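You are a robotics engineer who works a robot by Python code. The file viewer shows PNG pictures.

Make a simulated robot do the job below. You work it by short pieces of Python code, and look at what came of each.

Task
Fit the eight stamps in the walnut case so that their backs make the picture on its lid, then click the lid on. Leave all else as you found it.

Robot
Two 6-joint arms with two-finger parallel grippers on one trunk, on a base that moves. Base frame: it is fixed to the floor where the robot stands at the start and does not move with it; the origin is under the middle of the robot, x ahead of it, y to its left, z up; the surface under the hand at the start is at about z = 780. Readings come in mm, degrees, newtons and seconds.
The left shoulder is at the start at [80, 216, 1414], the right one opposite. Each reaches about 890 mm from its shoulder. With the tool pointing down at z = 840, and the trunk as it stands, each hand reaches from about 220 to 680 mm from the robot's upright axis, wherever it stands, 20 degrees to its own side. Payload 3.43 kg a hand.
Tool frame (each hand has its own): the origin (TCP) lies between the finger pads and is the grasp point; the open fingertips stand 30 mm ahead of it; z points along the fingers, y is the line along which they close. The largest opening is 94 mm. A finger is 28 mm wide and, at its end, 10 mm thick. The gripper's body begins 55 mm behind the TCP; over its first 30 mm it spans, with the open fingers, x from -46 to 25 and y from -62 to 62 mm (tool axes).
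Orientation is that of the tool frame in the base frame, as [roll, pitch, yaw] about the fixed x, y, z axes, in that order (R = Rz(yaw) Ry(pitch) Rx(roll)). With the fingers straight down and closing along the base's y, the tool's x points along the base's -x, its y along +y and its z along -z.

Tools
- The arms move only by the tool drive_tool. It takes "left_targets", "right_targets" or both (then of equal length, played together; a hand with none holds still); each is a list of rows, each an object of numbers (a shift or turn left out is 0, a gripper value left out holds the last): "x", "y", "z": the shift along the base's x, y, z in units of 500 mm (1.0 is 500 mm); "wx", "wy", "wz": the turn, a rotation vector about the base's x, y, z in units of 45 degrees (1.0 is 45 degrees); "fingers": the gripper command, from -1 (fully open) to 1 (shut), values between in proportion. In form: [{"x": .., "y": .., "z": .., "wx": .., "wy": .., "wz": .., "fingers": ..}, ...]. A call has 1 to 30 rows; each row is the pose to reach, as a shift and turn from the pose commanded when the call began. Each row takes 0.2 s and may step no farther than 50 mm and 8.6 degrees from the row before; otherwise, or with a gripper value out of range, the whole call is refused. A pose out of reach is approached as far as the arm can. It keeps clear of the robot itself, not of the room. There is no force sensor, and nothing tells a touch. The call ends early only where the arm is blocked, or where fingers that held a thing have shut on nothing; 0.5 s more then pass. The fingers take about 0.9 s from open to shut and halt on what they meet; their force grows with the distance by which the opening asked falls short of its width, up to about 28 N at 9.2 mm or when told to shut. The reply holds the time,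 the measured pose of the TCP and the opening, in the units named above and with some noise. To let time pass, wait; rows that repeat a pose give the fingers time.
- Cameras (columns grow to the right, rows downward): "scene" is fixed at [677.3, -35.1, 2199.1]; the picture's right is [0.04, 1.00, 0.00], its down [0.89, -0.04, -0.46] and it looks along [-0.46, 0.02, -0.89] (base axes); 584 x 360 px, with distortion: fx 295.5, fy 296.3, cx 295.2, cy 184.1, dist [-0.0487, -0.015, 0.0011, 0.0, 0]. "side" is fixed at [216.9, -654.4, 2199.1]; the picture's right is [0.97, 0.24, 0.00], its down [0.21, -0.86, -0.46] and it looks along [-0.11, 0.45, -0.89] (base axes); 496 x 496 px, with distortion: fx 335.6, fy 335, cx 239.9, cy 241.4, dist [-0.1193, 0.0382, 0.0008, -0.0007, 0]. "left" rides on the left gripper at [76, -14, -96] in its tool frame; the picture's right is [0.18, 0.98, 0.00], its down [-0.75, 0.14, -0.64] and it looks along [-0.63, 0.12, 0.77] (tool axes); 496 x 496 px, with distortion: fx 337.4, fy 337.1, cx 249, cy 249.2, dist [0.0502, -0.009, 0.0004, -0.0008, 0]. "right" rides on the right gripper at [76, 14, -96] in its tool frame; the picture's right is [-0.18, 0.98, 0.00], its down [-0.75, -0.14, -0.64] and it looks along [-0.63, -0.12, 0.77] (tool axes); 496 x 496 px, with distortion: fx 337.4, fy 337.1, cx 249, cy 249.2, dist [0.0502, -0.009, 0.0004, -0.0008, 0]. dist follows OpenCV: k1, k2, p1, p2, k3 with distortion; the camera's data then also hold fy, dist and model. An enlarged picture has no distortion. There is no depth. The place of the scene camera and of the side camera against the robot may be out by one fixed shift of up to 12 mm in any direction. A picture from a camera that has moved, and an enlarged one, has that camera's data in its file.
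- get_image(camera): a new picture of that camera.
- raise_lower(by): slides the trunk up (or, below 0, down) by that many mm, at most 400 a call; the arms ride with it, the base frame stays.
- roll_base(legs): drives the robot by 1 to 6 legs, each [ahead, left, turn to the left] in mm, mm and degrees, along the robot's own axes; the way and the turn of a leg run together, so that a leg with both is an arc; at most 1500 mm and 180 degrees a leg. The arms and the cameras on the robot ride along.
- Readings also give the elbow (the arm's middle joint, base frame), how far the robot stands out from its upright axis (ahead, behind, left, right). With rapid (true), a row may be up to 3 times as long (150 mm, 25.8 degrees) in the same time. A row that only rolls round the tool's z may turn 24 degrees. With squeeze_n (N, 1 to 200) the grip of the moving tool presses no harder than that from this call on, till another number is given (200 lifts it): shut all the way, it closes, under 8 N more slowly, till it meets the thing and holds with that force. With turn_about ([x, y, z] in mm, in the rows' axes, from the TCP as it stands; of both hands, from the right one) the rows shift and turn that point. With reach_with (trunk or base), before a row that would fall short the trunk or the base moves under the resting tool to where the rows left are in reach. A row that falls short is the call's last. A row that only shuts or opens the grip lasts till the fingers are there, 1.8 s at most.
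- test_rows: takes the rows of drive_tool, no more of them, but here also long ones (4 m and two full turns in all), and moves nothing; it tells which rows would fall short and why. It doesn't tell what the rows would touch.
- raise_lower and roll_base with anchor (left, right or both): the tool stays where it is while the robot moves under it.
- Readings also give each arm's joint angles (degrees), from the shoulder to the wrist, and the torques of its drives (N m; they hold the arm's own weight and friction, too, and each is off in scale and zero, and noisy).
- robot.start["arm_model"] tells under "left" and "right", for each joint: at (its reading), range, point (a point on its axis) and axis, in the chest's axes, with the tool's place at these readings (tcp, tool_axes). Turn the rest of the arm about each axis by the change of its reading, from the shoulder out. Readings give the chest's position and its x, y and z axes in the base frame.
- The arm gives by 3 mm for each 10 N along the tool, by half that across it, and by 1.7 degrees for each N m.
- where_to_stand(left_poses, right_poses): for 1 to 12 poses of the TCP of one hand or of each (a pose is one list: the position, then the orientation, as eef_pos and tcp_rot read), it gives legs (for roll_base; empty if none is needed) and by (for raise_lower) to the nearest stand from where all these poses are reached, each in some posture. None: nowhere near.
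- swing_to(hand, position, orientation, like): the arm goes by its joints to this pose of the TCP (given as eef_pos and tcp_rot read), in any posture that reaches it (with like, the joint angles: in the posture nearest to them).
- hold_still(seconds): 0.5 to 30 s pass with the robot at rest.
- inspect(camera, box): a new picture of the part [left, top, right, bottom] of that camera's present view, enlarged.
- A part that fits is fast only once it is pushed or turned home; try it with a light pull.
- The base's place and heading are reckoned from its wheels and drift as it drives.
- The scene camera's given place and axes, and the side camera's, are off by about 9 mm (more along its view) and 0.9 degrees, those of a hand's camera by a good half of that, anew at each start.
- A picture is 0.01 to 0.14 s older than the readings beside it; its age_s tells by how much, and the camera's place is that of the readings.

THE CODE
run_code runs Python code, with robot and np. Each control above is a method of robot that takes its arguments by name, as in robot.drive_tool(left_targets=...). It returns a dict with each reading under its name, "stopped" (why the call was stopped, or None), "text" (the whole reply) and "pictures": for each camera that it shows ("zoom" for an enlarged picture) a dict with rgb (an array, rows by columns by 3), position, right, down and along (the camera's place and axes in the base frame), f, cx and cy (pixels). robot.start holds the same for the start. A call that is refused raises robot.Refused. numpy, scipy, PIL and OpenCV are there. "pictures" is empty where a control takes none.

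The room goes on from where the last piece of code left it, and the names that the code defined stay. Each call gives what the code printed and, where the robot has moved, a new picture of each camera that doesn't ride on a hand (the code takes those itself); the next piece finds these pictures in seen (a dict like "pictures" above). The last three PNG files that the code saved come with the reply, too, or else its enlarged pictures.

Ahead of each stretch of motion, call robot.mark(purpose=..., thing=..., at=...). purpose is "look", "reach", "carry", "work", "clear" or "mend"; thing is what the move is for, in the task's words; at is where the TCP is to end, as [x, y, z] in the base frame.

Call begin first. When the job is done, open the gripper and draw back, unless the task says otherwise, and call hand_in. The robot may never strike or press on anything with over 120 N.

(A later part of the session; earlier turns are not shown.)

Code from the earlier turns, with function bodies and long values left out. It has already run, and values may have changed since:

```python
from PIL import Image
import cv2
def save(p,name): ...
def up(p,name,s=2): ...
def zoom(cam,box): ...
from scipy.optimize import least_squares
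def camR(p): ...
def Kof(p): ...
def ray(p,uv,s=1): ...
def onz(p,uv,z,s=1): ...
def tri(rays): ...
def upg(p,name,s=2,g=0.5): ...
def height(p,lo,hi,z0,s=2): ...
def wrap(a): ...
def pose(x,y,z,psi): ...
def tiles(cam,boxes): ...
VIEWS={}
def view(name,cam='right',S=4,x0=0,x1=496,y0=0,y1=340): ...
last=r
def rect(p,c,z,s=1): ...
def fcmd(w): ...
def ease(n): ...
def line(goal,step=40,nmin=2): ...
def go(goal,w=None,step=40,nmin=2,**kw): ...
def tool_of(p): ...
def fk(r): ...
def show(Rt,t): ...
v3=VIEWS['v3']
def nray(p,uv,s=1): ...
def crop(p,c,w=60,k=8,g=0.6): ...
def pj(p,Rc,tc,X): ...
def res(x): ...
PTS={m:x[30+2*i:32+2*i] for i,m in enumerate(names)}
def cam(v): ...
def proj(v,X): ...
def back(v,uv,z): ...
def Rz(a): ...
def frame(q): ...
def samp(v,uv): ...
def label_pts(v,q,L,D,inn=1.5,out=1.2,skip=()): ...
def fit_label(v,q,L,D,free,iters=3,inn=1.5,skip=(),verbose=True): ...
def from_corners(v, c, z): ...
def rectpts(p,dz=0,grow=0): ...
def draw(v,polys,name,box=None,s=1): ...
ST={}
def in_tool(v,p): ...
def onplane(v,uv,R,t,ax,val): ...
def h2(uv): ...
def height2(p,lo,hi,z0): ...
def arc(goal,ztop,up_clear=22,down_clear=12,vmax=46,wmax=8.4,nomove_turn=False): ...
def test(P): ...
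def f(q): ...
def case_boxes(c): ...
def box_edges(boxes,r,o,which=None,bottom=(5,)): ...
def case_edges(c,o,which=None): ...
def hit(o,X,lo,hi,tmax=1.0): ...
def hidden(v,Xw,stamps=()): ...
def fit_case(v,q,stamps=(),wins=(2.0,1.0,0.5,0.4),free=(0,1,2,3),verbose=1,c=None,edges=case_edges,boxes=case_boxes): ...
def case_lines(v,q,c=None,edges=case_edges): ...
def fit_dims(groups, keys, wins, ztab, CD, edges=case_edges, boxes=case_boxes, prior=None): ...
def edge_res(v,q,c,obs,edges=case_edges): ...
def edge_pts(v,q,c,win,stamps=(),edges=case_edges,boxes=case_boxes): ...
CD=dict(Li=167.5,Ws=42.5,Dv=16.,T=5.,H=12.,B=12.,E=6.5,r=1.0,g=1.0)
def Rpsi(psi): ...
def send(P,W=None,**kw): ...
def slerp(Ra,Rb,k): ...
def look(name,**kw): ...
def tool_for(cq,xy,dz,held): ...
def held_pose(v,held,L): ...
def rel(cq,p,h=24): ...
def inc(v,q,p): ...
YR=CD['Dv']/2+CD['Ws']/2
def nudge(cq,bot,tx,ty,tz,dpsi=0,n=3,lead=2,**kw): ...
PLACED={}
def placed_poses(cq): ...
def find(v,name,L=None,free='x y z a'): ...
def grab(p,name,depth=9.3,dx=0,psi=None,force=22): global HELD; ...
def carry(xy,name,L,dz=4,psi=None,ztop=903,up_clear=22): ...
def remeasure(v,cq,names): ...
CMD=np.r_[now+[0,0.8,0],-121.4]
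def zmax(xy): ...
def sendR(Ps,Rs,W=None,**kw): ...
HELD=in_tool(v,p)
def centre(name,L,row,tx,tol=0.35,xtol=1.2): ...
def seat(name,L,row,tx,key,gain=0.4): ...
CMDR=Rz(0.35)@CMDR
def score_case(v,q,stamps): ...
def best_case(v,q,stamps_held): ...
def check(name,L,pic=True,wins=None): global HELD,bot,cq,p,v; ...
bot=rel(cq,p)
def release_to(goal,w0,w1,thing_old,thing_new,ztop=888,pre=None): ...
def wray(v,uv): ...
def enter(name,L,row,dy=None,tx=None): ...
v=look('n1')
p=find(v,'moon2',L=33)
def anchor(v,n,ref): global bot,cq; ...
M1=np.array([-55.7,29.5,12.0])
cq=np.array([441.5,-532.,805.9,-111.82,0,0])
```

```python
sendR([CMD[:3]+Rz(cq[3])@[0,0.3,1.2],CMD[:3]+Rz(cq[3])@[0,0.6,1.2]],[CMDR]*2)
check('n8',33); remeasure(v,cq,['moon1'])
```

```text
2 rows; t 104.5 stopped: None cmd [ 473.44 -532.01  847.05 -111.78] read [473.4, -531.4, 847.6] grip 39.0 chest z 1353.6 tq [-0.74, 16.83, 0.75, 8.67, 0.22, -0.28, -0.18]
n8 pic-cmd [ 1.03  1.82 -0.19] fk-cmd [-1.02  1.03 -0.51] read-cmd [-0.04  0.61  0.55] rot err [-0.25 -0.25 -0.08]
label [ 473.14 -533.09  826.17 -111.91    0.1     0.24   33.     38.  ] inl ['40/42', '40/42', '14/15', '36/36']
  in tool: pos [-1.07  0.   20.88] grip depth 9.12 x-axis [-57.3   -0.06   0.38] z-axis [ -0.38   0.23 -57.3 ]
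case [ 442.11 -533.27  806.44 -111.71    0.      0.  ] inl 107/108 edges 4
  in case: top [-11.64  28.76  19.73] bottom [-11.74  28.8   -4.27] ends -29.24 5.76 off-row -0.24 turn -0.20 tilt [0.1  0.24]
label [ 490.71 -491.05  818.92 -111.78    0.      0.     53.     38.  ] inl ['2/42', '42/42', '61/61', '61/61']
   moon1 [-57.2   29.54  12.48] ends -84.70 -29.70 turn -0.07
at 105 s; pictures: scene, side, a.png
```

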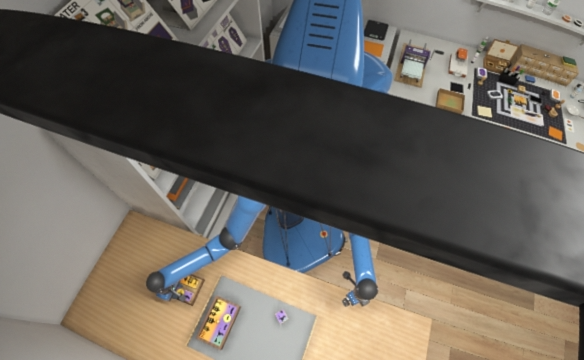

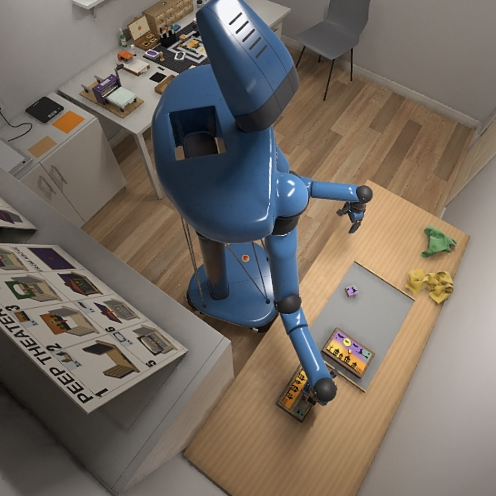

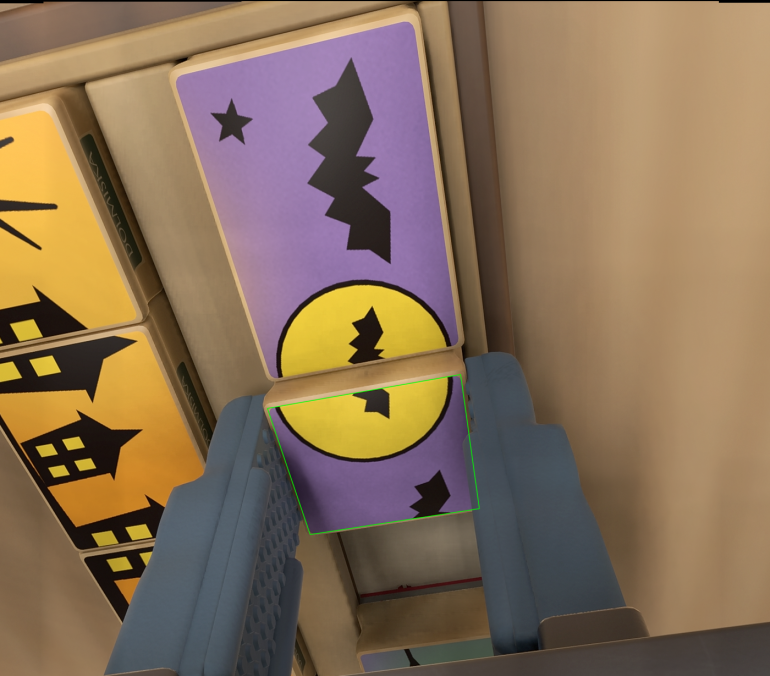

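```python
robot.mark(purpose='carry',thing='stamp with the right half of the moon',at=[473,-532,839])
r=sendR([CMD[:3]+Rz(cq[3])@[0.2,0.15,-1.6],CMD[:3]+Rz(cq[3])@[0.3,0.15,-4]],[CMDR]*2)
def lag(): return 0.65*(fk(last)[1]-CMD[:3])+0.35*(np.array(last['right_eef_pos'])-CMD[:3])
print('lag',lag())
if lag()[2]<1.6: sendR([CMD[:3]+[0,0,-2.2],CMD[:3]+[0,0,-3.4]],[CMDR]*2)
check('n9',33); anchor(v,'moon1',M1)
```

```text
2 rows; t 105.2 stopped: None cmd [ 473.47 -532.34  843.05 -111.78] read [473.0, -531.4, 843.6] grip 39.0 chest z 1353.6 tq [-0.2, 16.88, 0.85, 9.12, 0.08, -0.15, -0.17]
lag [-0.41  0.7   0.47]
2 rows; t 105.9 stopped: None cmd [ 473.47 -532.34  839.65 -111.78] read [473.0, -532.0, 838.7] grip 39.0 chest z 1353.6 tq [0.03, 17.07, 0.84, 8.76, 0.07, -0.05, -0.22]
n9 pic-cmd [0.21 0.94 0.27] fk-cmd [-0.95  0.99 -0.43] read-cmd [-0.47  0.34 -0.95] rot err [-0.23 -0.23 -0.11]
label [ 473.17 -533.41  818.79 -111.96    0.06    0.26   33.     38.  ] inl ['40/42', '40/42', '14/15', '36/36']
  in tool: pos [-1.06  0.01 20.87] grip depth 9.13 x-axis [-57.3   -0.07   0.38] z-axis [ -0.38   0.24 -57.3 ]
case [ 442.73 -532.12  806.42 -111.74    0.      0.  ] inl 101/102 edges 4
  in case: top [-10.08  28.75  12.37] bottom [-10.18  28.77 -11.63] ends -27.68 7.32 off-row -0.27 turn -0.22 tilt [0.06 0.26]
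_ label [ 490.69 -491.53  818.44 -111.74    0.      0.     53.     38.  ] inl ['39/42', '42/42', '61/61', '61/61']
  anchor moon1 [-55.46  29.51  12.02]
  in case: top [-10.31  28.73  12.35] bottom [-10.42  28.76 -11.65] ends -27.92 7.08 off-row -0.28 turn -0.22 tilt [0.06 0.26]
at 106 s; pictures: scene, side, a.png
```

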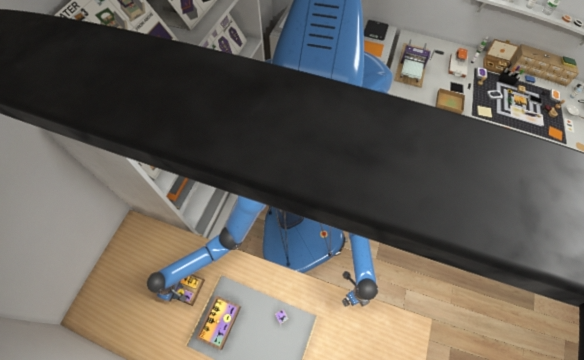

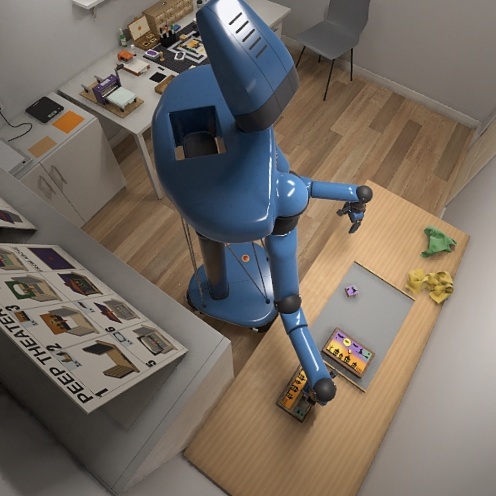

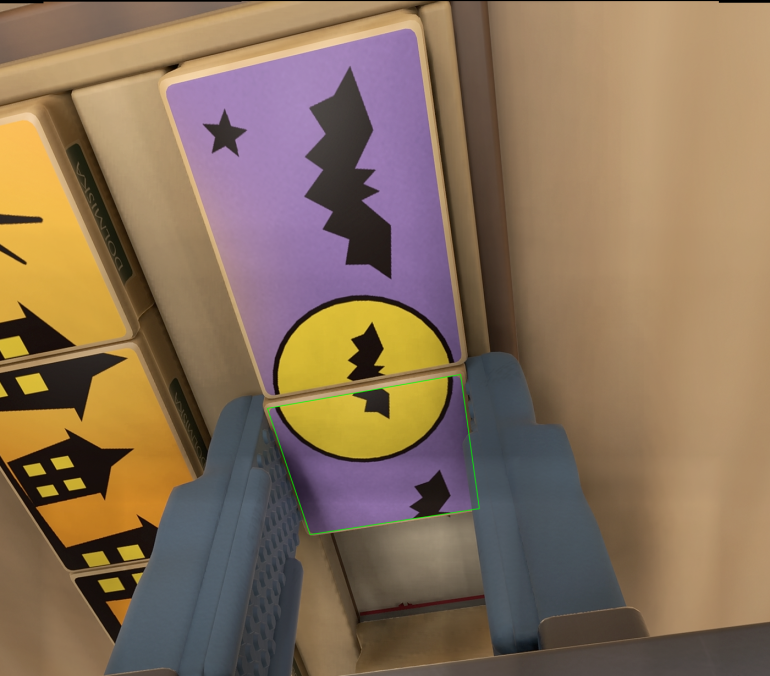

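```python
PLACED['moon2']=np.array([-10.4,28.76,12.0,-0.2,33.])
q=ST['witch']; q[6:]=[44,38]; q[2]=811.8
release_to([q[0],q[1]-2,857,q[3]],46,54,'stamp with the right half of the moon','stamp with the witch',ztop=876)
v=look('w1'); p=find(v,'witch',L=44); in_tool(v,p)
draw(v,[(rectpts(p),(0,255,0))],'a.png',s=0.4)
```

```text
1 rows; t 106.6 stopped: None cmd [ 473.47 -532.34  839.65 -111.78] read [473.0, -532.0, 838.8] grip 45.8 chest z 1353.6 tq [0.02, 16.74, 0.92, 9.05, -0.17, -0.12, -0.19]
22 rows; t 111.4 stopped: None cmd [592.08 -68.2  857.    28.55] read [592.6, -65.8, 857.3] grip 54.0 chest z 1353.6 tq [0.37, 10.7, 0.75, 9.15, -0.04, -0.06, -0.19]
w1 pic-cmd [1.18 2.49 1.74] fk-cmd [-0.45  2.07  0.5 ] read-cmd [0.52 2.4  0.3 ] rot err [ 0.04 -0.02 -0.24]
witch label [591.74 -70.59 811.31  28.44   0.     0.    44.    38.  ] inl ['42/42', '40/42', '49/49', '49/49']
  in tool: pos [ 1.46 -1.97 45.69] grip depth -15.69 x-axis [-57.3    0.12   0.04] z-axis [ -0.04   0.03 -57.3 ]
at 111 s; pictures: scene, side, a.png
```

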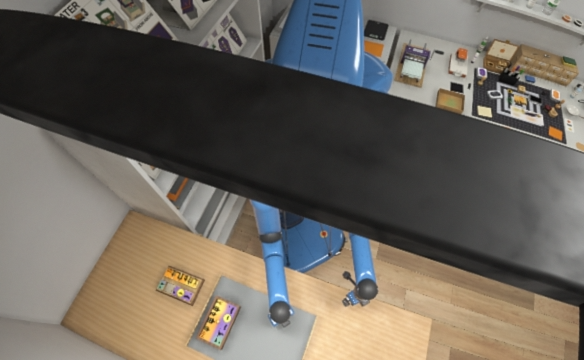

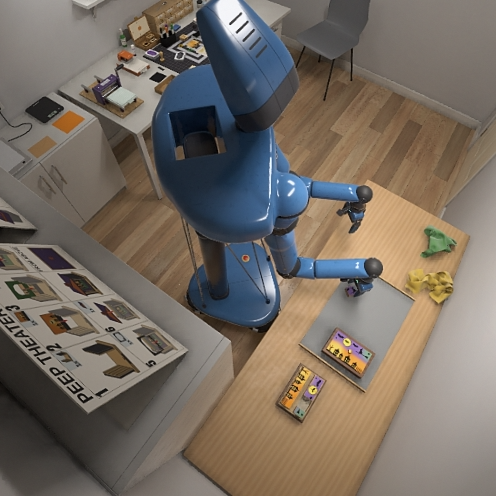

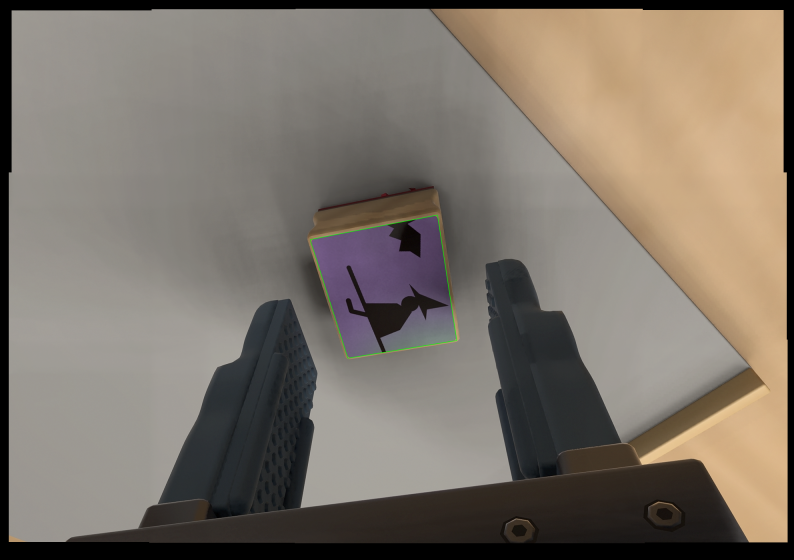

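```python
p[1]+=1.0; q=grab(p,'w2',depth=9.0)
robot.mark(purpose='carry',thing='stamp with the witch',at=[458,-572,839])
cq=np.array([441.6,-532.1,806.1,-111.78,0,0])
tg,Rt_,X1=tool_for(cq,(31.2,YR),24+14.5,HELD); y=Rt_[:,1]; ps=-111+wrap(np.degrees(np.arctan2(y[1],y[0]))-90+111)
r=send(arc(np.r_[tg,ps],880,up_clear=20,down_clear=6),check=True)
assert not r['stopped']
M2=np.array([-10.4,28.76,12.0])
check('w3',44); anchor(v,'moon2',M2)
```

```text
3 rows; t 113.1 stopped: None cmd [591.74 -69.59 832.31  28.44] read [591.1, -68.7, 833.1] grip 39.3 chest z 1353.6 tq [-0.17, 11.19, 0.88, 8.57, -0.1, -0.15, -0.2]
w2 pic-cmd [1.04 0.91 1.24] fk-cmd [-0.59  0.39  0.75] read-cmd [-0.64  0.89  0.79] rot err [ 0.07  0.09 -0.14]
_ label [592.04 -69.38 811.18  28.39   0.     0.    44.    38.  ] inl ['42/42', '40/42', '22/23', '49/49']
label [592.05 -69.37 811.16  28.37   0.02  -0.01  44.    38.  ] inl ['42/42', '40/42', '22/23', '49/49']
  in tool: pos [-0.39  0.   21.15] grip depth 8.85 x-axis [-57.3    0.07  -0.05] z-axis [  0.05   0.08 -57.3 ]
22 rows; t 117.9 stopped: None cmd [ 457.1  -571.49  865.75 -111.85] read [459.0, -570.1, 864.9] grip 38.8 chest z 1353.6 tq [-0.19, 17.5, 0.75, 9.27, -0.17, -0.24, -0.23]
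w3 pic-cmd [2.86 3.02 0.3 ] fk-cmd [1.09 1.44 0.18] read-cmd [ 1.9   1.39 -0.85] rot err [-0.4   0.09  0.14]
label [ 456.92 -572.01  844.59 -111.6    -0.02   -0.47   44.     38.  ] inl ['42/42', '40/42', '22/23', '49/49']
  in tool: pos [-0.4   0.   21.17] grip depth 8.83 x-axis [-57.3    0.11  -0.06] z-axis [  0.06   0.08 -57.3 ]
case [ 440.41 -532.49  805.64 -111.68    0.      0.  ] inl 105/107 edges 3
  in case: top [30.63 29.93 38.95] bottom [30.83 29.93 14.95] ends 7.83 53.83 off-row 0.89 turn 0.07 tilt [-0.02 -0.47]
_ label [ 470.75 -533.24  817.44 -111.81    0.      0.     33.     38.  ] inl ['40/42', '40/42', '36/36', '36/36']
  anchor moon2 [-10.5   28.47  11.8 ]
  in case: top [30.73 30.22 39.15] bottom [30.93 30.21 15.15] ends 7.93 53.93 off-row 1.17 turn 0.07 tilt [-0.02 -0.47]
at 118 s; pictures: scene, side, a.png
```

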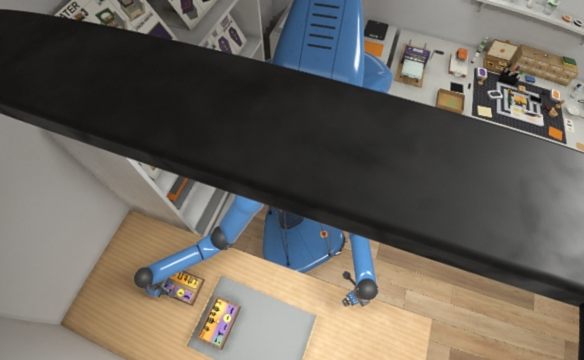

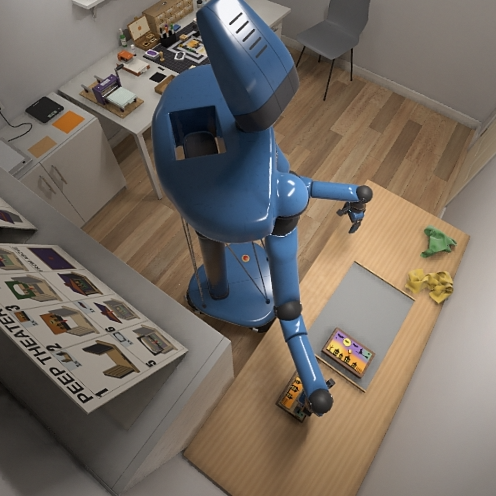

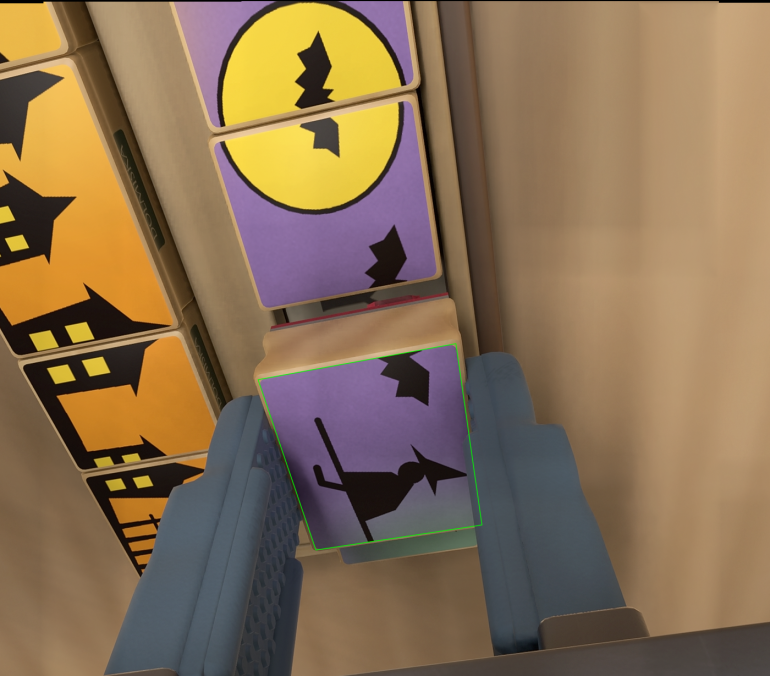

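```python
M2[1]=28.6
nudge(cq,bot,bot[0]+0.1,bot[1]-0.4,3.5,n=3,lead=1); print('lag',lag())
check('w4',44); anchor(v,'moon2',M2)
if bot[2]<5 and abs(bot[1]-YR)<1.0:
    nudge(cq,bot,(bot[0]+31)/2,bot[1]-0.5*(bot[1]-YR),-3.5,n=2,lead=1); print('lag',lag())
    check('w5',44); anchor(v,'moon2',M2)
```

```text
3 rows; t 118.8 stopped: None cmd [ 456.69 -571.43  854.1  -111.85] read [456.6, -570.9, 855.1] grip 38.8 chest z 1353.6 tq [-0.01, 17.86, 0.74, 9.27, -0.12, -0.06, -0.24]
lag [0.35 0.85 1.02]
w4 pic-cmd [1.98 1.84 0.34] fk-cmd [0.59 1.03 1.03] read-cmd [-0.09  0.53  1.  ] rot err [-0.37  0.07  0.23]
label [ 456.51 -571.96  832.91 -111.54   -0.04   -0.44   44.     38.  ] inl ['42/42', '40/42', '22/23', '49/49']
  in tool: pos [-0.42 -0.   21.19] grip depth 8.81 x-axis [-57.3    0.09  -0.07] z-axis [  0.07   0.11 -57.3 ]
case [ 441.75 -532.52  805.51 -111.65    0.      0.  ] inl 91/104 edges 4
  in case: top [31.22 28.27 27.41] bottom [31.4  28.25  3.41] ends 8.40 54.40 off-row -0.79 turn 0.12 tilt [-0.04 -0.44]
_ label [ 472.05 -533.32  817.35 -111.76    0.      0.     33.     38.  ] inl ['40/42', '40/42', '36/36', '36/36']
  anchor moon2 [-10.44  28.46  11.84]
  in case: top [31.25 28.41 27.57] bottom [31.43 28.39  3.57] ends 8.43 54.43 off-row -0.65 turn 0.12 tilt [-0.04 -0.44]
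2 rows; t 119.5 stopped: None cmd [ 457.07 -571.35  847.03 -111.85] read [457.5, -571.2, 848.1] grip 38.8 chest z 1353.6 tq [-0.02, 17.45, 0.85, 9.46, -0.16, -0.08, -0.19]
lag [0.22 0.85 1.28]
w5 pic-cmd [0.51 1.26 0.68] fk-cmd [0.11 1.22 1.4 ] read-cmd [0.43 0.15 1.07] rot err [-0.34  0.11  0.18]
label [ 456.87 -571.86  825.84 -111.59   -0.07   -0.45   44.     38.  ] inl ['42/42', '40/42', '22/22', '49/49']
  in tool: pos [-0.41 -0.   21.19] grip depth 8.81 x-axis [-57.3    0.08  -0.09] z-axis [  0.09   0.09 -57.3 ]
case [ 441.68 -533.06  804.79 -111.68    0.      0.  ] inl 86/97 edges 3
  in case: top [30.44 28.46 21.06] bottom [30.63 28.43 -2.94] ends 7.63 53.63 off-row -0.61 turn 0.10 tilt [-0.07 -0.45]
_ label [ 472.26 -533.17  816.68 -111.82    0.      0.     33.     38.  ] inl ['40/42', '40/42', '36/36', '36/36']
  anchor moon2 [-11.19  28.46  11.89]
  in case: top [31.23 28.6  21.17] bottom [31.42 28.57 -2.83] ends 8.42 54.42 off-row -0.47 turn 0.10 tilt [-0.07 -0.45]
at 120 s; pictures: scene, side, a.png
```

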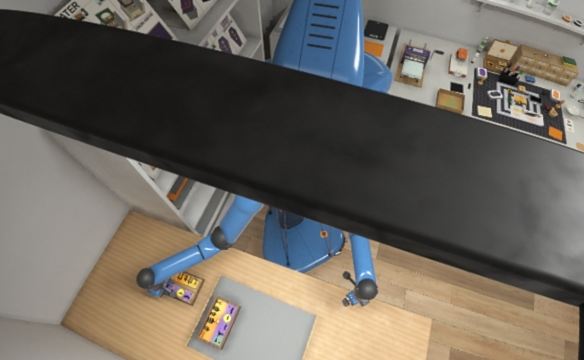

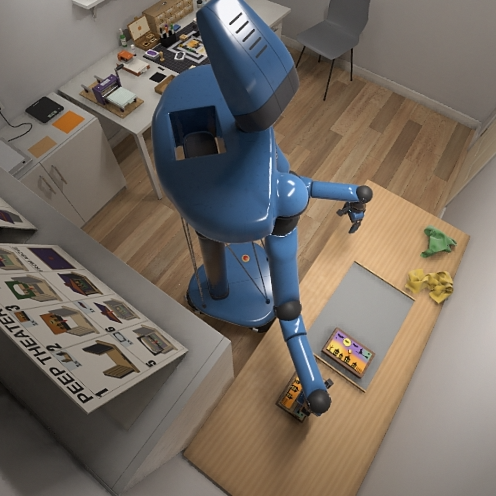

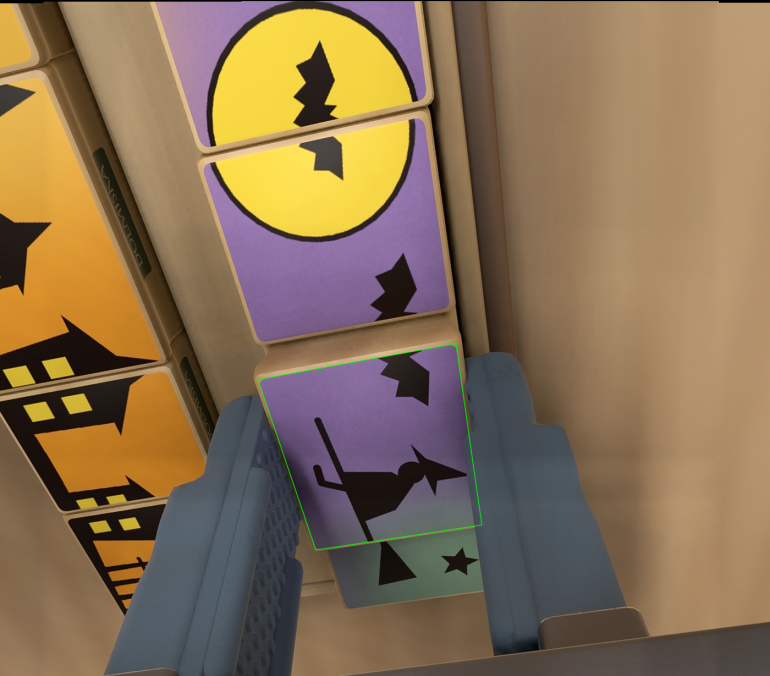

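```python
nudge(cq,bot,bot[0]-0.1,bot[1]+0.35,-7.8,n=2,lead=1); print('lag',lag())
check('w6',44); anchor(v,'moon2',M2)
if bot[2]<-6.6 and lag()[2]<2.2:
    nudge(cq,bot,bot[0],bot[1],-11.5,n=2,lead=1); check('w7',44); anchor(v,'moon2',M2)
```

```text
2 rows; t 120.3 stopped: None cmd [ 457.43 -571.38  842.06 -111.85] read [457.0, -570.5, 841.8] grip 38.8 chest z 1353.6 tq [0.06, 18.33, 0.83, 9.02, -0.13, -0.02, -0.18]
lag [-0.28  1.08 -0.26]
w6 pic-cmd [ 0.59  2.39 -0.05] fk-cmd [-0.19  1.19 -0.26] read-cmd [-0.43  0.88 -0.26] rot err [-0.31  0.12  0.18]
label [ 457.24 -571.87  820.9  -111.57   -0.08   -0.38   44.     38.  ] inl ['42/42', '40/42', '22/22', '49/49']
  in tool: pos [-0.4   0.   21.17] grip depth 8.83 x-axis [-57.3    0.1   -0.05] z-axis [  0.05   0.09 -57.3 ]
case [ 442.08 -532.45  806.34 -111.67    0.      0.  ] inl 98/98 edges 4
  in case: top [31.04 28.65 14.56] bottom [31.2  28.62 -9.44] ends 8.20 54.20 off-row -0.42 turn 0.10 tilt [-0.08 -0.38]
_ label [ 472.36 -533.29  818.29 -111.77    0.      0.     33.     38.  ] inl ['40/42', '40/42', '36/36', '36/36']
  anchor moon2 [-10.4   28.46  11.95]
  in case: top [31.04 28.79 14.61] bottom [31.2  28.76 -9.39] ends 8.20 54.20 off-row -0.28 turn 0.10 tilt [-0.08 -0.38]
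2 rows; t 120.8 stopped: None cmd [ 457.43 -571.38  839.96 -111.85] read [457.6, -570.4, 840.7] grip 38.8 chest z 1353.6 tq [-0.01, 18.33, 0.79, 9.28, -0.13, -0.04, -0.23]
w7 pic-cmd [0.35 2.58 0.19] fk-cmd [-0.26  1.21 -0.38] read-cmd [0.17 0.98 0.74] rot err [-0.34  0.14  0.17]
label [ 457.22 -571.9   818.77 -111.6    -0.12   -0.42   44.     38.  ] inl ['42/42', '40/42', '22/22', '49/49']
  in tool: pos [-0.42 -0.   21.19] grip depth 8.81 x-axis [-57.3    0.09  -0.05] z-axis [  0.05   0.11 -57.3 ]
case [ 441.73 -532.58  805.99 -111.66    0.      0.  ] inl 82/94 edges 3
  in case: top [30.83 28.91 12.77] bottom [ 31.    28.86 -11.23] ends 8.00 54.00 off-row -0.18 turn 0.06 tilt [-0.12 -0.42]
_ label [ 472.12 -533.25  818.01 -111.8     0.      0.     33.     38.  ] inl ['40/42', '40/42', '36/36', '36/36']
  anchor moon2 [-10.59  28.49  12.01]
  in case: top [31.01 29.02 12.76] bottom [ 31.19  28.97 -11.24] ends 8.19 54.19 off-row -0.07 turn 0.06 tilt [-0.12 -0.42]
at 121 s; pictures: scene, side, a.png
```

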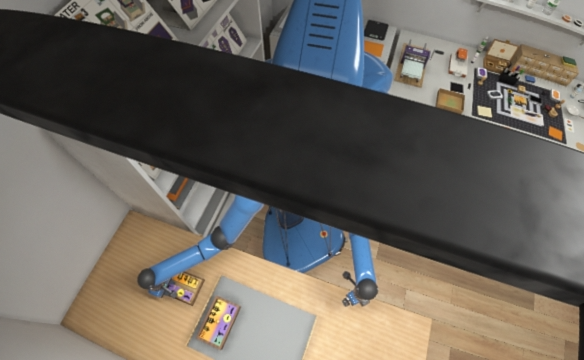

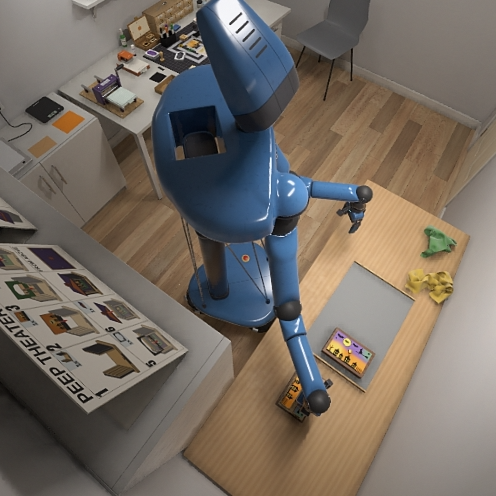

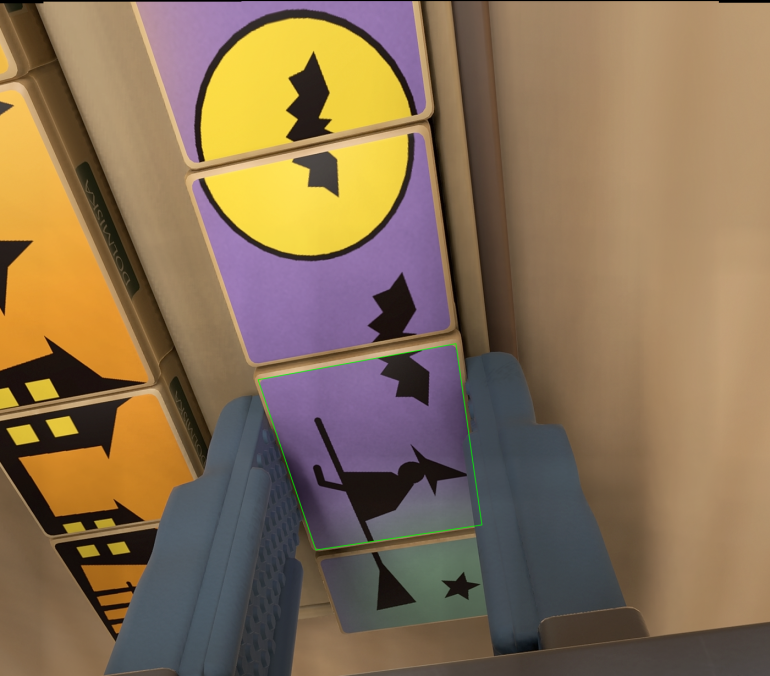

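```python
PLACED['witch']=np.array([31.1,29.0,12.0,0,44.])
release_to([604,-340.5,874,-103],46,34,'stamp with the witch','lid',ztop=886)
v=look('l1'); draw(v,[],'a.png',s=0.7)
zc=zoom('side',[262,348,345,431]); 
Image.fromarray(zc['rgb']).resize((992,992),Image.LANCZOS).rotate(122,Image.BICUBIC,center=(457,520)).crop((100,280,820,780)).save('b.png')
```

```text
1 rows; t 121.6 stopped: None cmd [ 457.43 -571.38  839.96 -111.85] read [457.8, -570.6, 840.6] grip 45.9 chest z 1353.6 tq [-0.34, 17.82, 0.79, 8.91, -0.12, -0.13, -0.19]
11 rows; t 124.3 stopped: None cmd [ 604.  -340.5  874.  -103. ] read [603.0, -339.4, 875.6] grip 33.8 chest z 1353.6 tq [-0.04, 14.46, 0.83, 8.36, 0.01, -0.04, -0.19]
l1 pic-cmd [-0.59  1.25  1.78] fk-cmd [-0.86  1.99  0.64] read-cmd [-1.   1.1  1.6] rot err [-0.14 -0.07 -0.24]
at 124 s; pictures: scene, side, a.png, b.png
```

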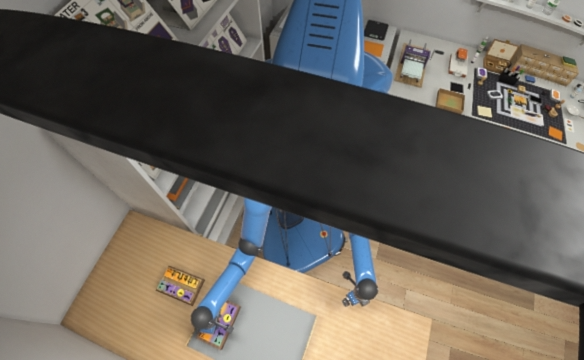

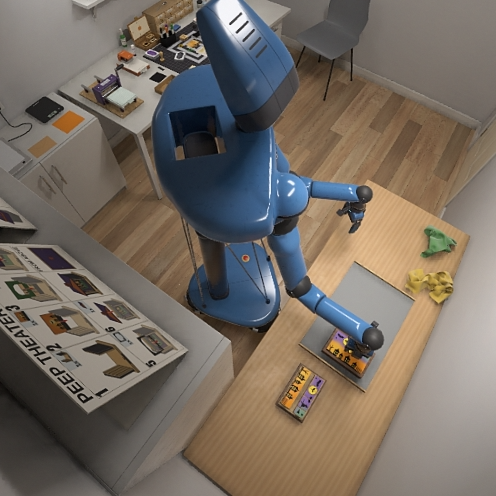

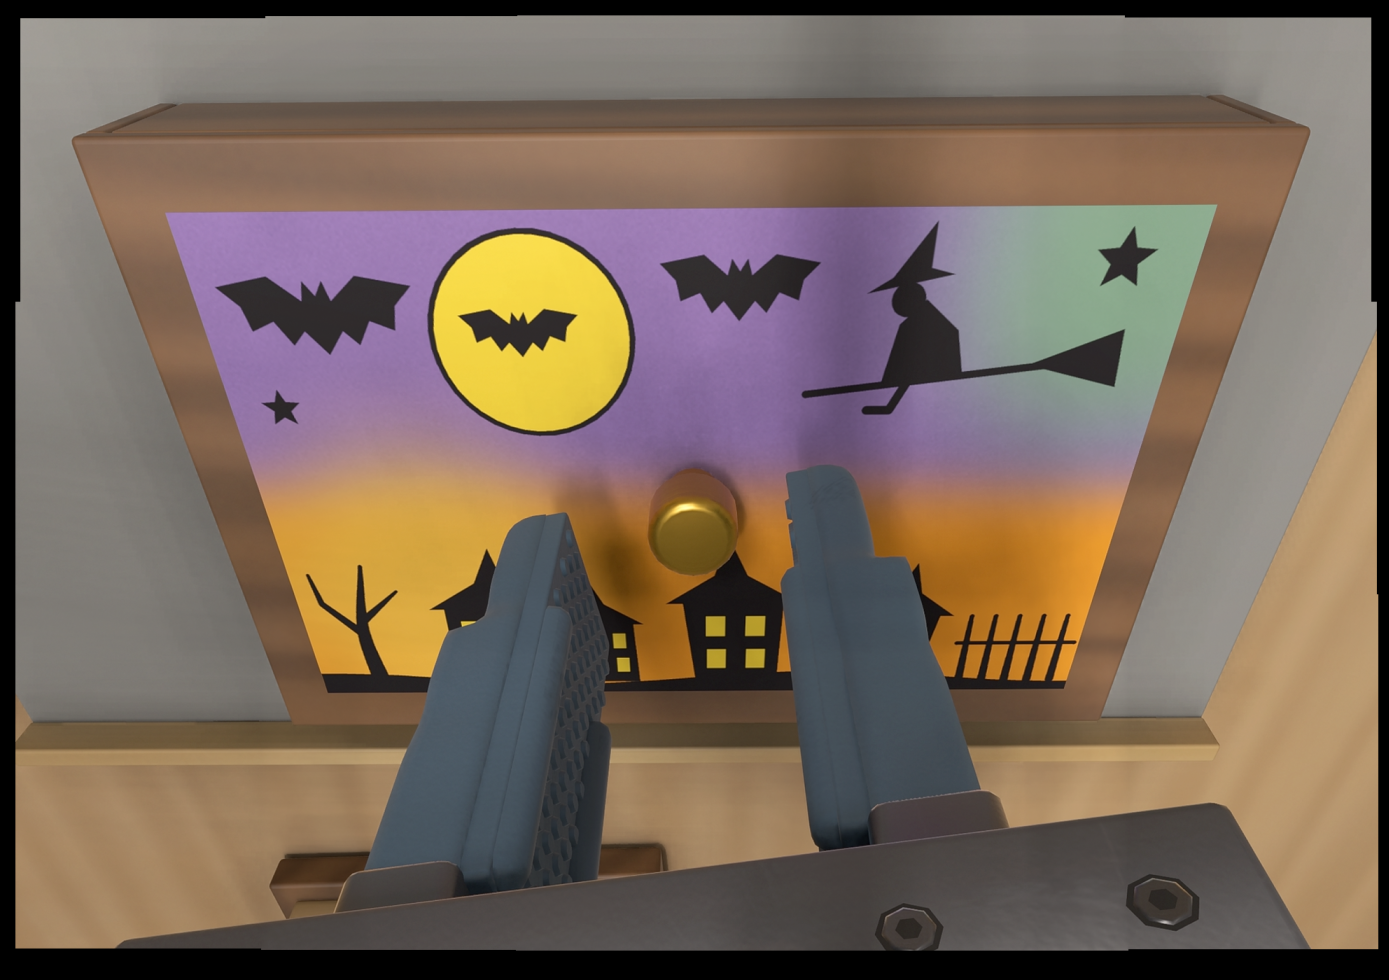

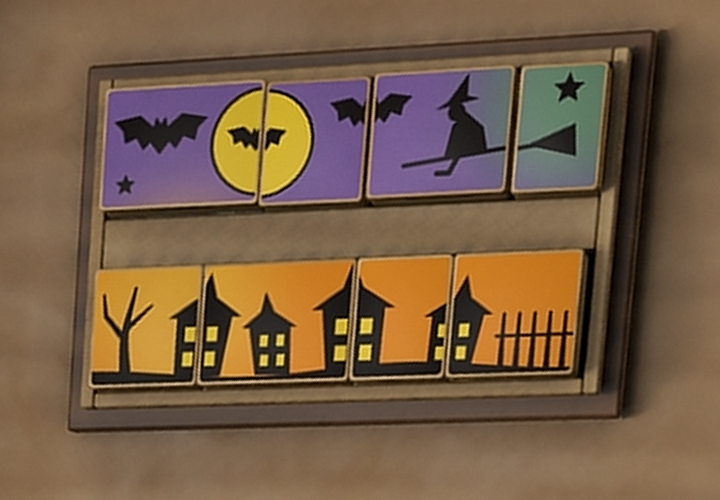

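```python
l1=VIEWS['l1']; s7=lambda u,w:((u+.5)/.7-.5,(w+.5)/.7-.5)
q,L_,D_=from_corners(l1,[s7(165,212),s7(1217,204),s7(1064,688),s7(328,692)],817.7)
lp=fit_label(l1,q,L_,D_,'x y a L D')
F={k:back(l1,s7(*uv),817.7)[0][:2] for k,uv in dict(l_c=(1217,204),l_fb=(410,286),l_star=(1128,259),l_m1=(458,317),l_b1=(660,263),l_hat=(938,221)).items()}
for a,b in [('l_c','l_fb'),('l_star','l_m1'),('l_hat','l_fb')]: print(np.linalg.norm(PTS[a]-PTS[b])/np.linalg.norm(F[a]-F[b]))
lp=fit_label(l1,lp[:6],lp[6],lp[7],'x y a rx ry L D')
R_,t_=frame(lp)
for n,uv in dict(left=(134,300),left2=(250,610),right=(1250,300),right2=(1137,620),far=(350,723),far2=(1020,720)).items(): print(n,onplane(l1,s7(*uv),R_,t_,2,-0.5))
Image.fromarray(np.vstack([cv2.resize((l1['rgb'][120:240,80:320]),None,fx=5,fy=5,interpolation=cv2.INTER_CUBIC),cv2.resize(l1['rgb'][110:230,1670:1910],None,fx=5,fy=5,interpolation=cv2.INTER_CUBIC)])).save('a.png')
Image.fromarray(crop(v3,(130,915),w=180,k=5,g=0.6)).save('b.png')
```

```text
label [ 604.12 -341.07  817.7   -23.94    0.      0.    165.08   98.61] inl ['117/118', '118/118', '201/201', '109/109']
0.9958538101858989
0.9913240109659032
0.9975455353114117
label [ 604.08 -341.02  817.7   -23.91   -0.09   -0.07  165.08   98.53] inl ['116/117', '117/117', '201/201', '109/109']
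left [-92.85  35.82  -0.5 ]
left2 [-93.15 -27.05  -0.5 ]
right [93.38 34.51 -0.5 ]
right2 [ 93.76 -30.95  -0.5 ]
far [-79.94 -58.95  -0.5 ]
far2 [ 75.05 -59.14  -0.5 ]
at 124 s; pictures: a.png, b.png
```

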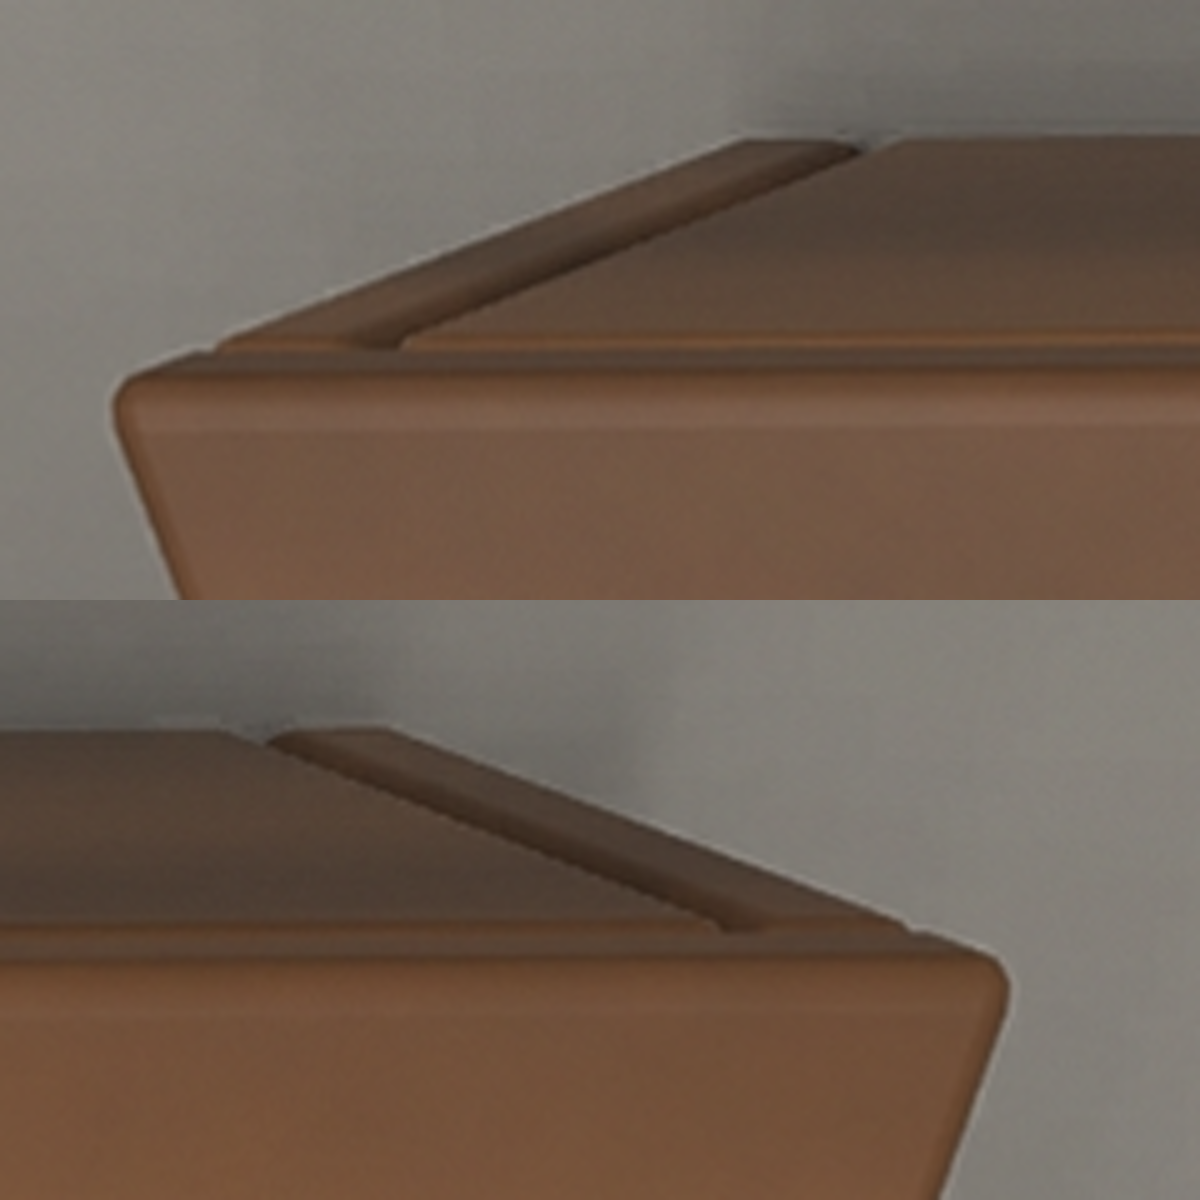

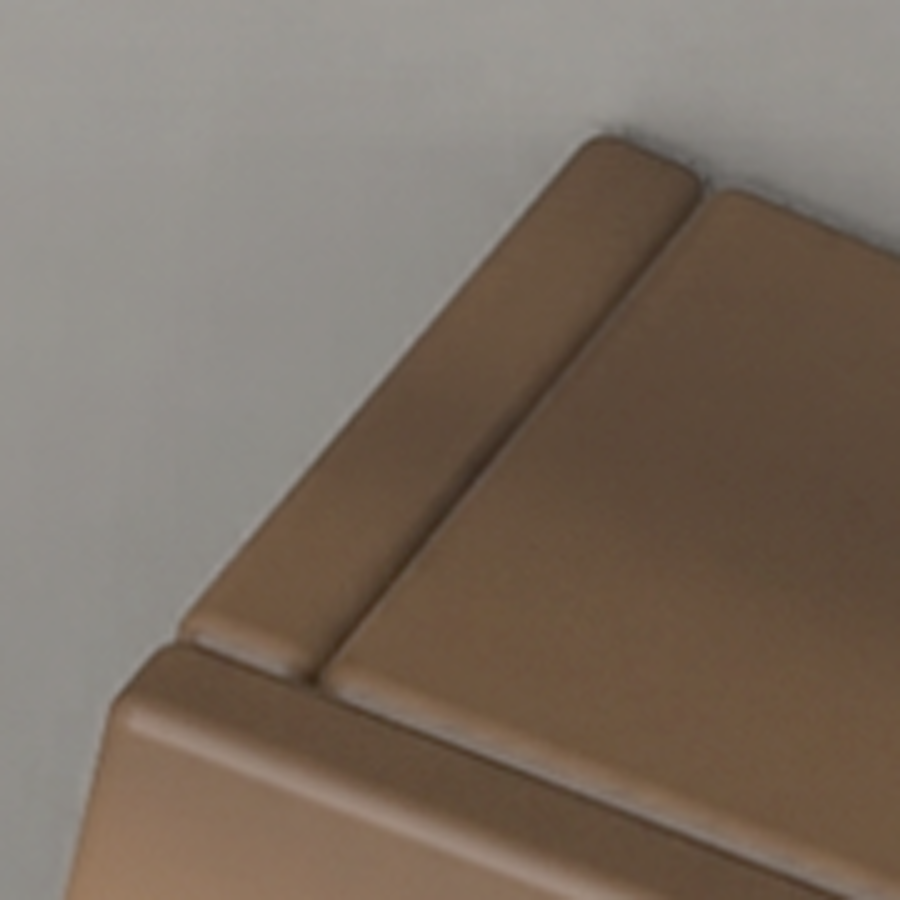

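```python
lp=fit_label(l1,np.r_[cam(l1)[1]+(lp[:3]-cam(l1)[1])*164/165.08,lp[3:6]],164,97.9,'x y z a rx ry D')
LD=dict(L=185.6,W=118.2,H=31.,r=1.0)
def lid_boxes(c): return [((-c['L']/2,-c['W']/2,-c['H']),(c['L']/2,c['W']/2,-0.1))]
def lid_edges(c,o,which=None): return box_edges(lid_boxes(c),c['r'],o,which,bottom=(0,))
obs=edge_pts(l1,lp[:6],LD,1.0,(),lid_edges,lid_boxes)
def f(y):
    c=dict(LD,L=y[0],W=y[1],H=y[2]); return np.concatenate(list(edge_res(l1,lp[:6],c,obs,lid_edges).values()))
s=least_squares(f,[185.6,118.2,31],loss='cauchy',f_scale=0.1); LD.update(L=s.x[0],W=s.x[1],H=s.x[2]); print(LD,{k:(len(x),round(float(np.median(x)),2)) for k,x in edge_res(l1,lp[:6],LD,obs,lid_edges).items()})
R_,t_=frame(lp)
for uv in [(80+640/5-.5,120+243/5-.5),(1670+500/5-.5,110+(838-600)/5-.5),(80+500/5-.5,120+235/5-.5),(1670+650/5-.5,110+(825-600)/5-.5)]: print(onplane(l1,uv,R_,t_,1,LD['W']/2-0.3))
# v3: seam and height
ST['_']=None
q3=fit_label(v3,np.r_[604.3,-338.8,818.5,-23.9,0,0],164,lp[7],'x y',inn=2.5,skip=(0,3)); R3,t3=frame(q3)
for n,uv in dict(seam_top=(317,682),seam_bot=(708,186),bot=(830,226),edge=(400,372)).items(): print(n,onplane(v3,(40+uv[0]/5-.5,825+uv[1]/5-.5),R3,t3,1,LD['W']/2-0.7))
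print('case outer',CD['Li']+2*CD['T'],CD['Dv']+2*CD['Ws']+2*CD['T'])
th=np.linspace(0,2*np.pi,60)
draw(l1,[(np.c_[8*np.cos(th),8*np.sin(th),np.full(60,h)]@R_.T+t_,(0,255,0)) for h in (0,12.5)],'a.png',box=(890,640,1090,840),s=3)
in_tool(l1,lp)
```

```text
label [ 604.33 -340.51  818.77  -23.92   -0.08   -0.07  164.     97.88] inl ['116/117', '117/117', '199/199', '107/107']
{'L': np.float64(185.82906413280492), 'W': np.float64(118.31765947453103), 'H': np.float64(32.023133595167046), 'r': 1.0} {(0, 0, -1, 1): (57, 0.0), (0, 0, 1, 1): (57, 0.0), (0, 1, -1, 1): (28, 0.01), (0, 1, 1, -1): (90, 0.0)}
[-89.51  58.86 -18.58]
[ 89.46  58.86 -17.71]
[-93.3   58.86 -19.79]
[ 93.57  58.86 -19.26]
label [ 603.86 -337.59  818.5   -23.9     0.      0.    164.     97.88] inl ['0/0', '114/117', '60/62', '0/0']
seam_top [-88.99  58.46  -4.67]
seam_bot [-89.2   58.46 -31.  ]
bot [-85.5   58.46 -31.51]
edge [-92.76  58.46 -17.88]
case outer 176.5831666219796 109.37845547492095
  in tool: pos [ 0.19  0.22 55.23] grip depth -25.23 x-axis [-10.62  56.31   0.05] z-axis [ -0.03   0.05 -57.3 ]
at 124 s; pictures: a.png
```

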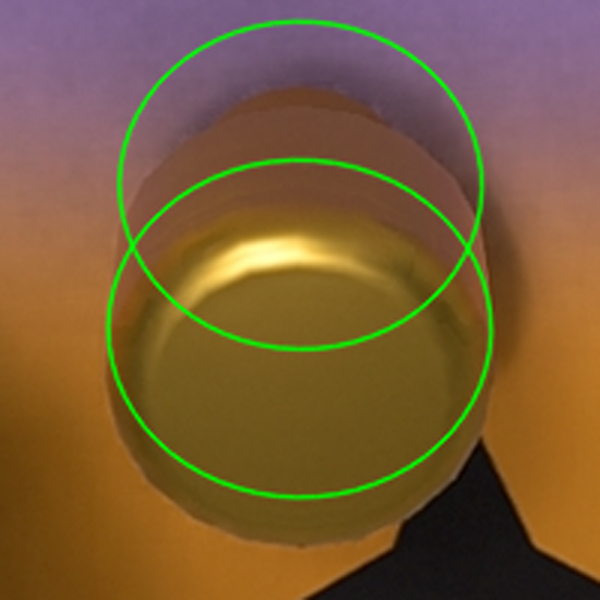

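```python
robot.mark(purpose='reach',thing='lid',at=[604.3,-340.3,852])
P,_=line([lp[0],lp[1]+0.3,lp[2]+30+3.2,CMD[3]],step=12)
send(P+[P[-1]],[None]*len(P)+[0],squeeze_n=200)
def fit_lid(v,q):
    q=fit_label(v,q[:6],164,97.88,'x y z a',inn=3,iters=4,verbose=False); return fit_label(v,q[:6],164,97.88,'x y z a rx ry',inn=1.5)
v=look('l2'); p=fit_lid(v,lp); HELD=in_tool(v,p); draw(v,[(rectpts(p),(0,255,0))],'a.png',s=0.5)
```

```text
3 rows; t 125.8 stopped: None cmd [ 604.33 -340.21  851.97 -103.  ] read [604.8, -337.9, 851.7] grip 14.9 chest z 1353.6 tq [0.03, 14.38, 0.81, 8.85, -0.13, -0.13, -0.2]
l2 pic-cmd [ 1.74  2.63 -0.25] fk-cmd [-0.27  2.17 -0.07] read-cmd [ 0.47  2.31 -0.27] rot err [-0.15 -0.04 -0.19]
label [ 604.24 -341.27  819.62  -23.93   -0.11   -0.02  164.     97.88] inl ['116/117', '114/117', '199/199', '107/107']
  in tool: pos [-0.98  0.11 32.36] grip depth -2.36 x-axis [-10.68  56.3    0.08] z-axis [ -0.03   0.07 -57.3 ]
at 126 s; pictures: scene, side, a.png
```

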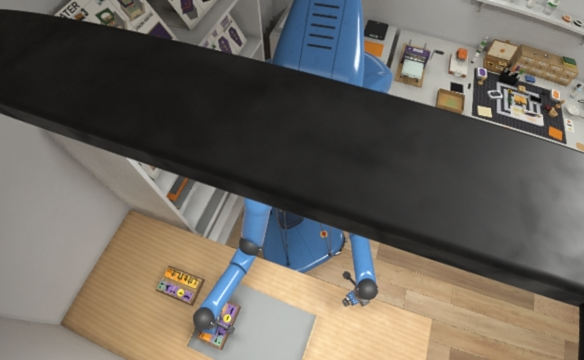

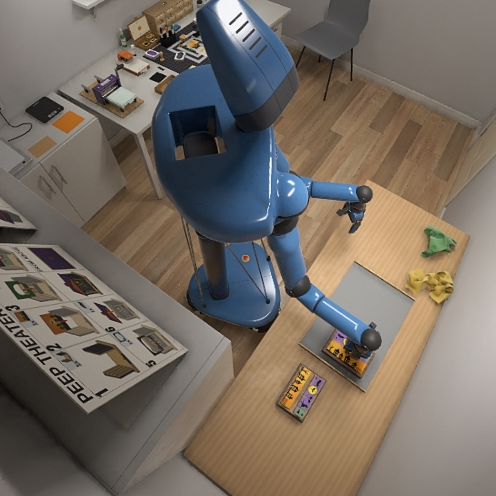

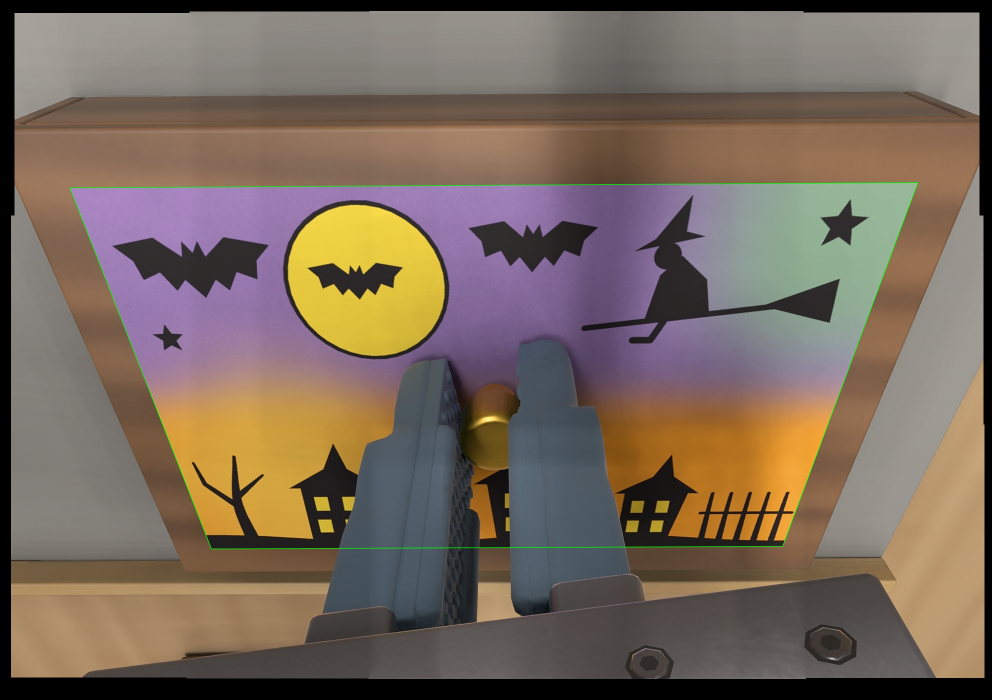

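```python
robot.mark(purpose='carry',thing='lid',at=[442,-533,858])
cq=np.array([441.6,-532.8,805.9,-111.75,0,0]); LH=31.5
tg,Rt_,X1=tool_for(cq,(0,0),LH+17,HELD); y=Rt_[:,1]; ps=-191+wrap(np.degrees(np.arctan2(y[1],y[0]))-90+191)
r=send(arc(np.r_[tg,ps],899,up_clear=20,down_clear=5),check=True)
v=look('l3'); p=fit_lid(v,held_pose(v,HELD,164)); HELD=in_tool(v,p); draw(v,case_lines(v,cq),'a.png',s=0.7)
```

```text
15 rows; t 129.2 stopped: None cmd [ 442.6  -532.84  886.76 -191.  ] read [443.7, -530.0, 884.6] grip 14.9 chest z 1353.6 tq [0.04, 16.09, 0.82, 9.83, -0.14, -0.07, -0.24]
l3 pic-cmd [ 1.28  3.24 -2.02] fk-cmd [ 0.81  1.79 -1.61] read-cmd [ 1.1   2.84 -2.16] rot err [-0.05  0.14  0.2 ]
label [ 441.54 -532.77  854.39 -111.53   -0.1    -0.04  164.     97.88] inl ['116/117', '117/117', '199/199', '108/108']
  in tool: pos [-0.98  0.09 32.37] grip depth -2.37 x-axis [-10.66  56.3    0.05] z-axis [ -0.02   0.05 -57.3 ]
at 129 s; pictures: scene, side, a.png
```

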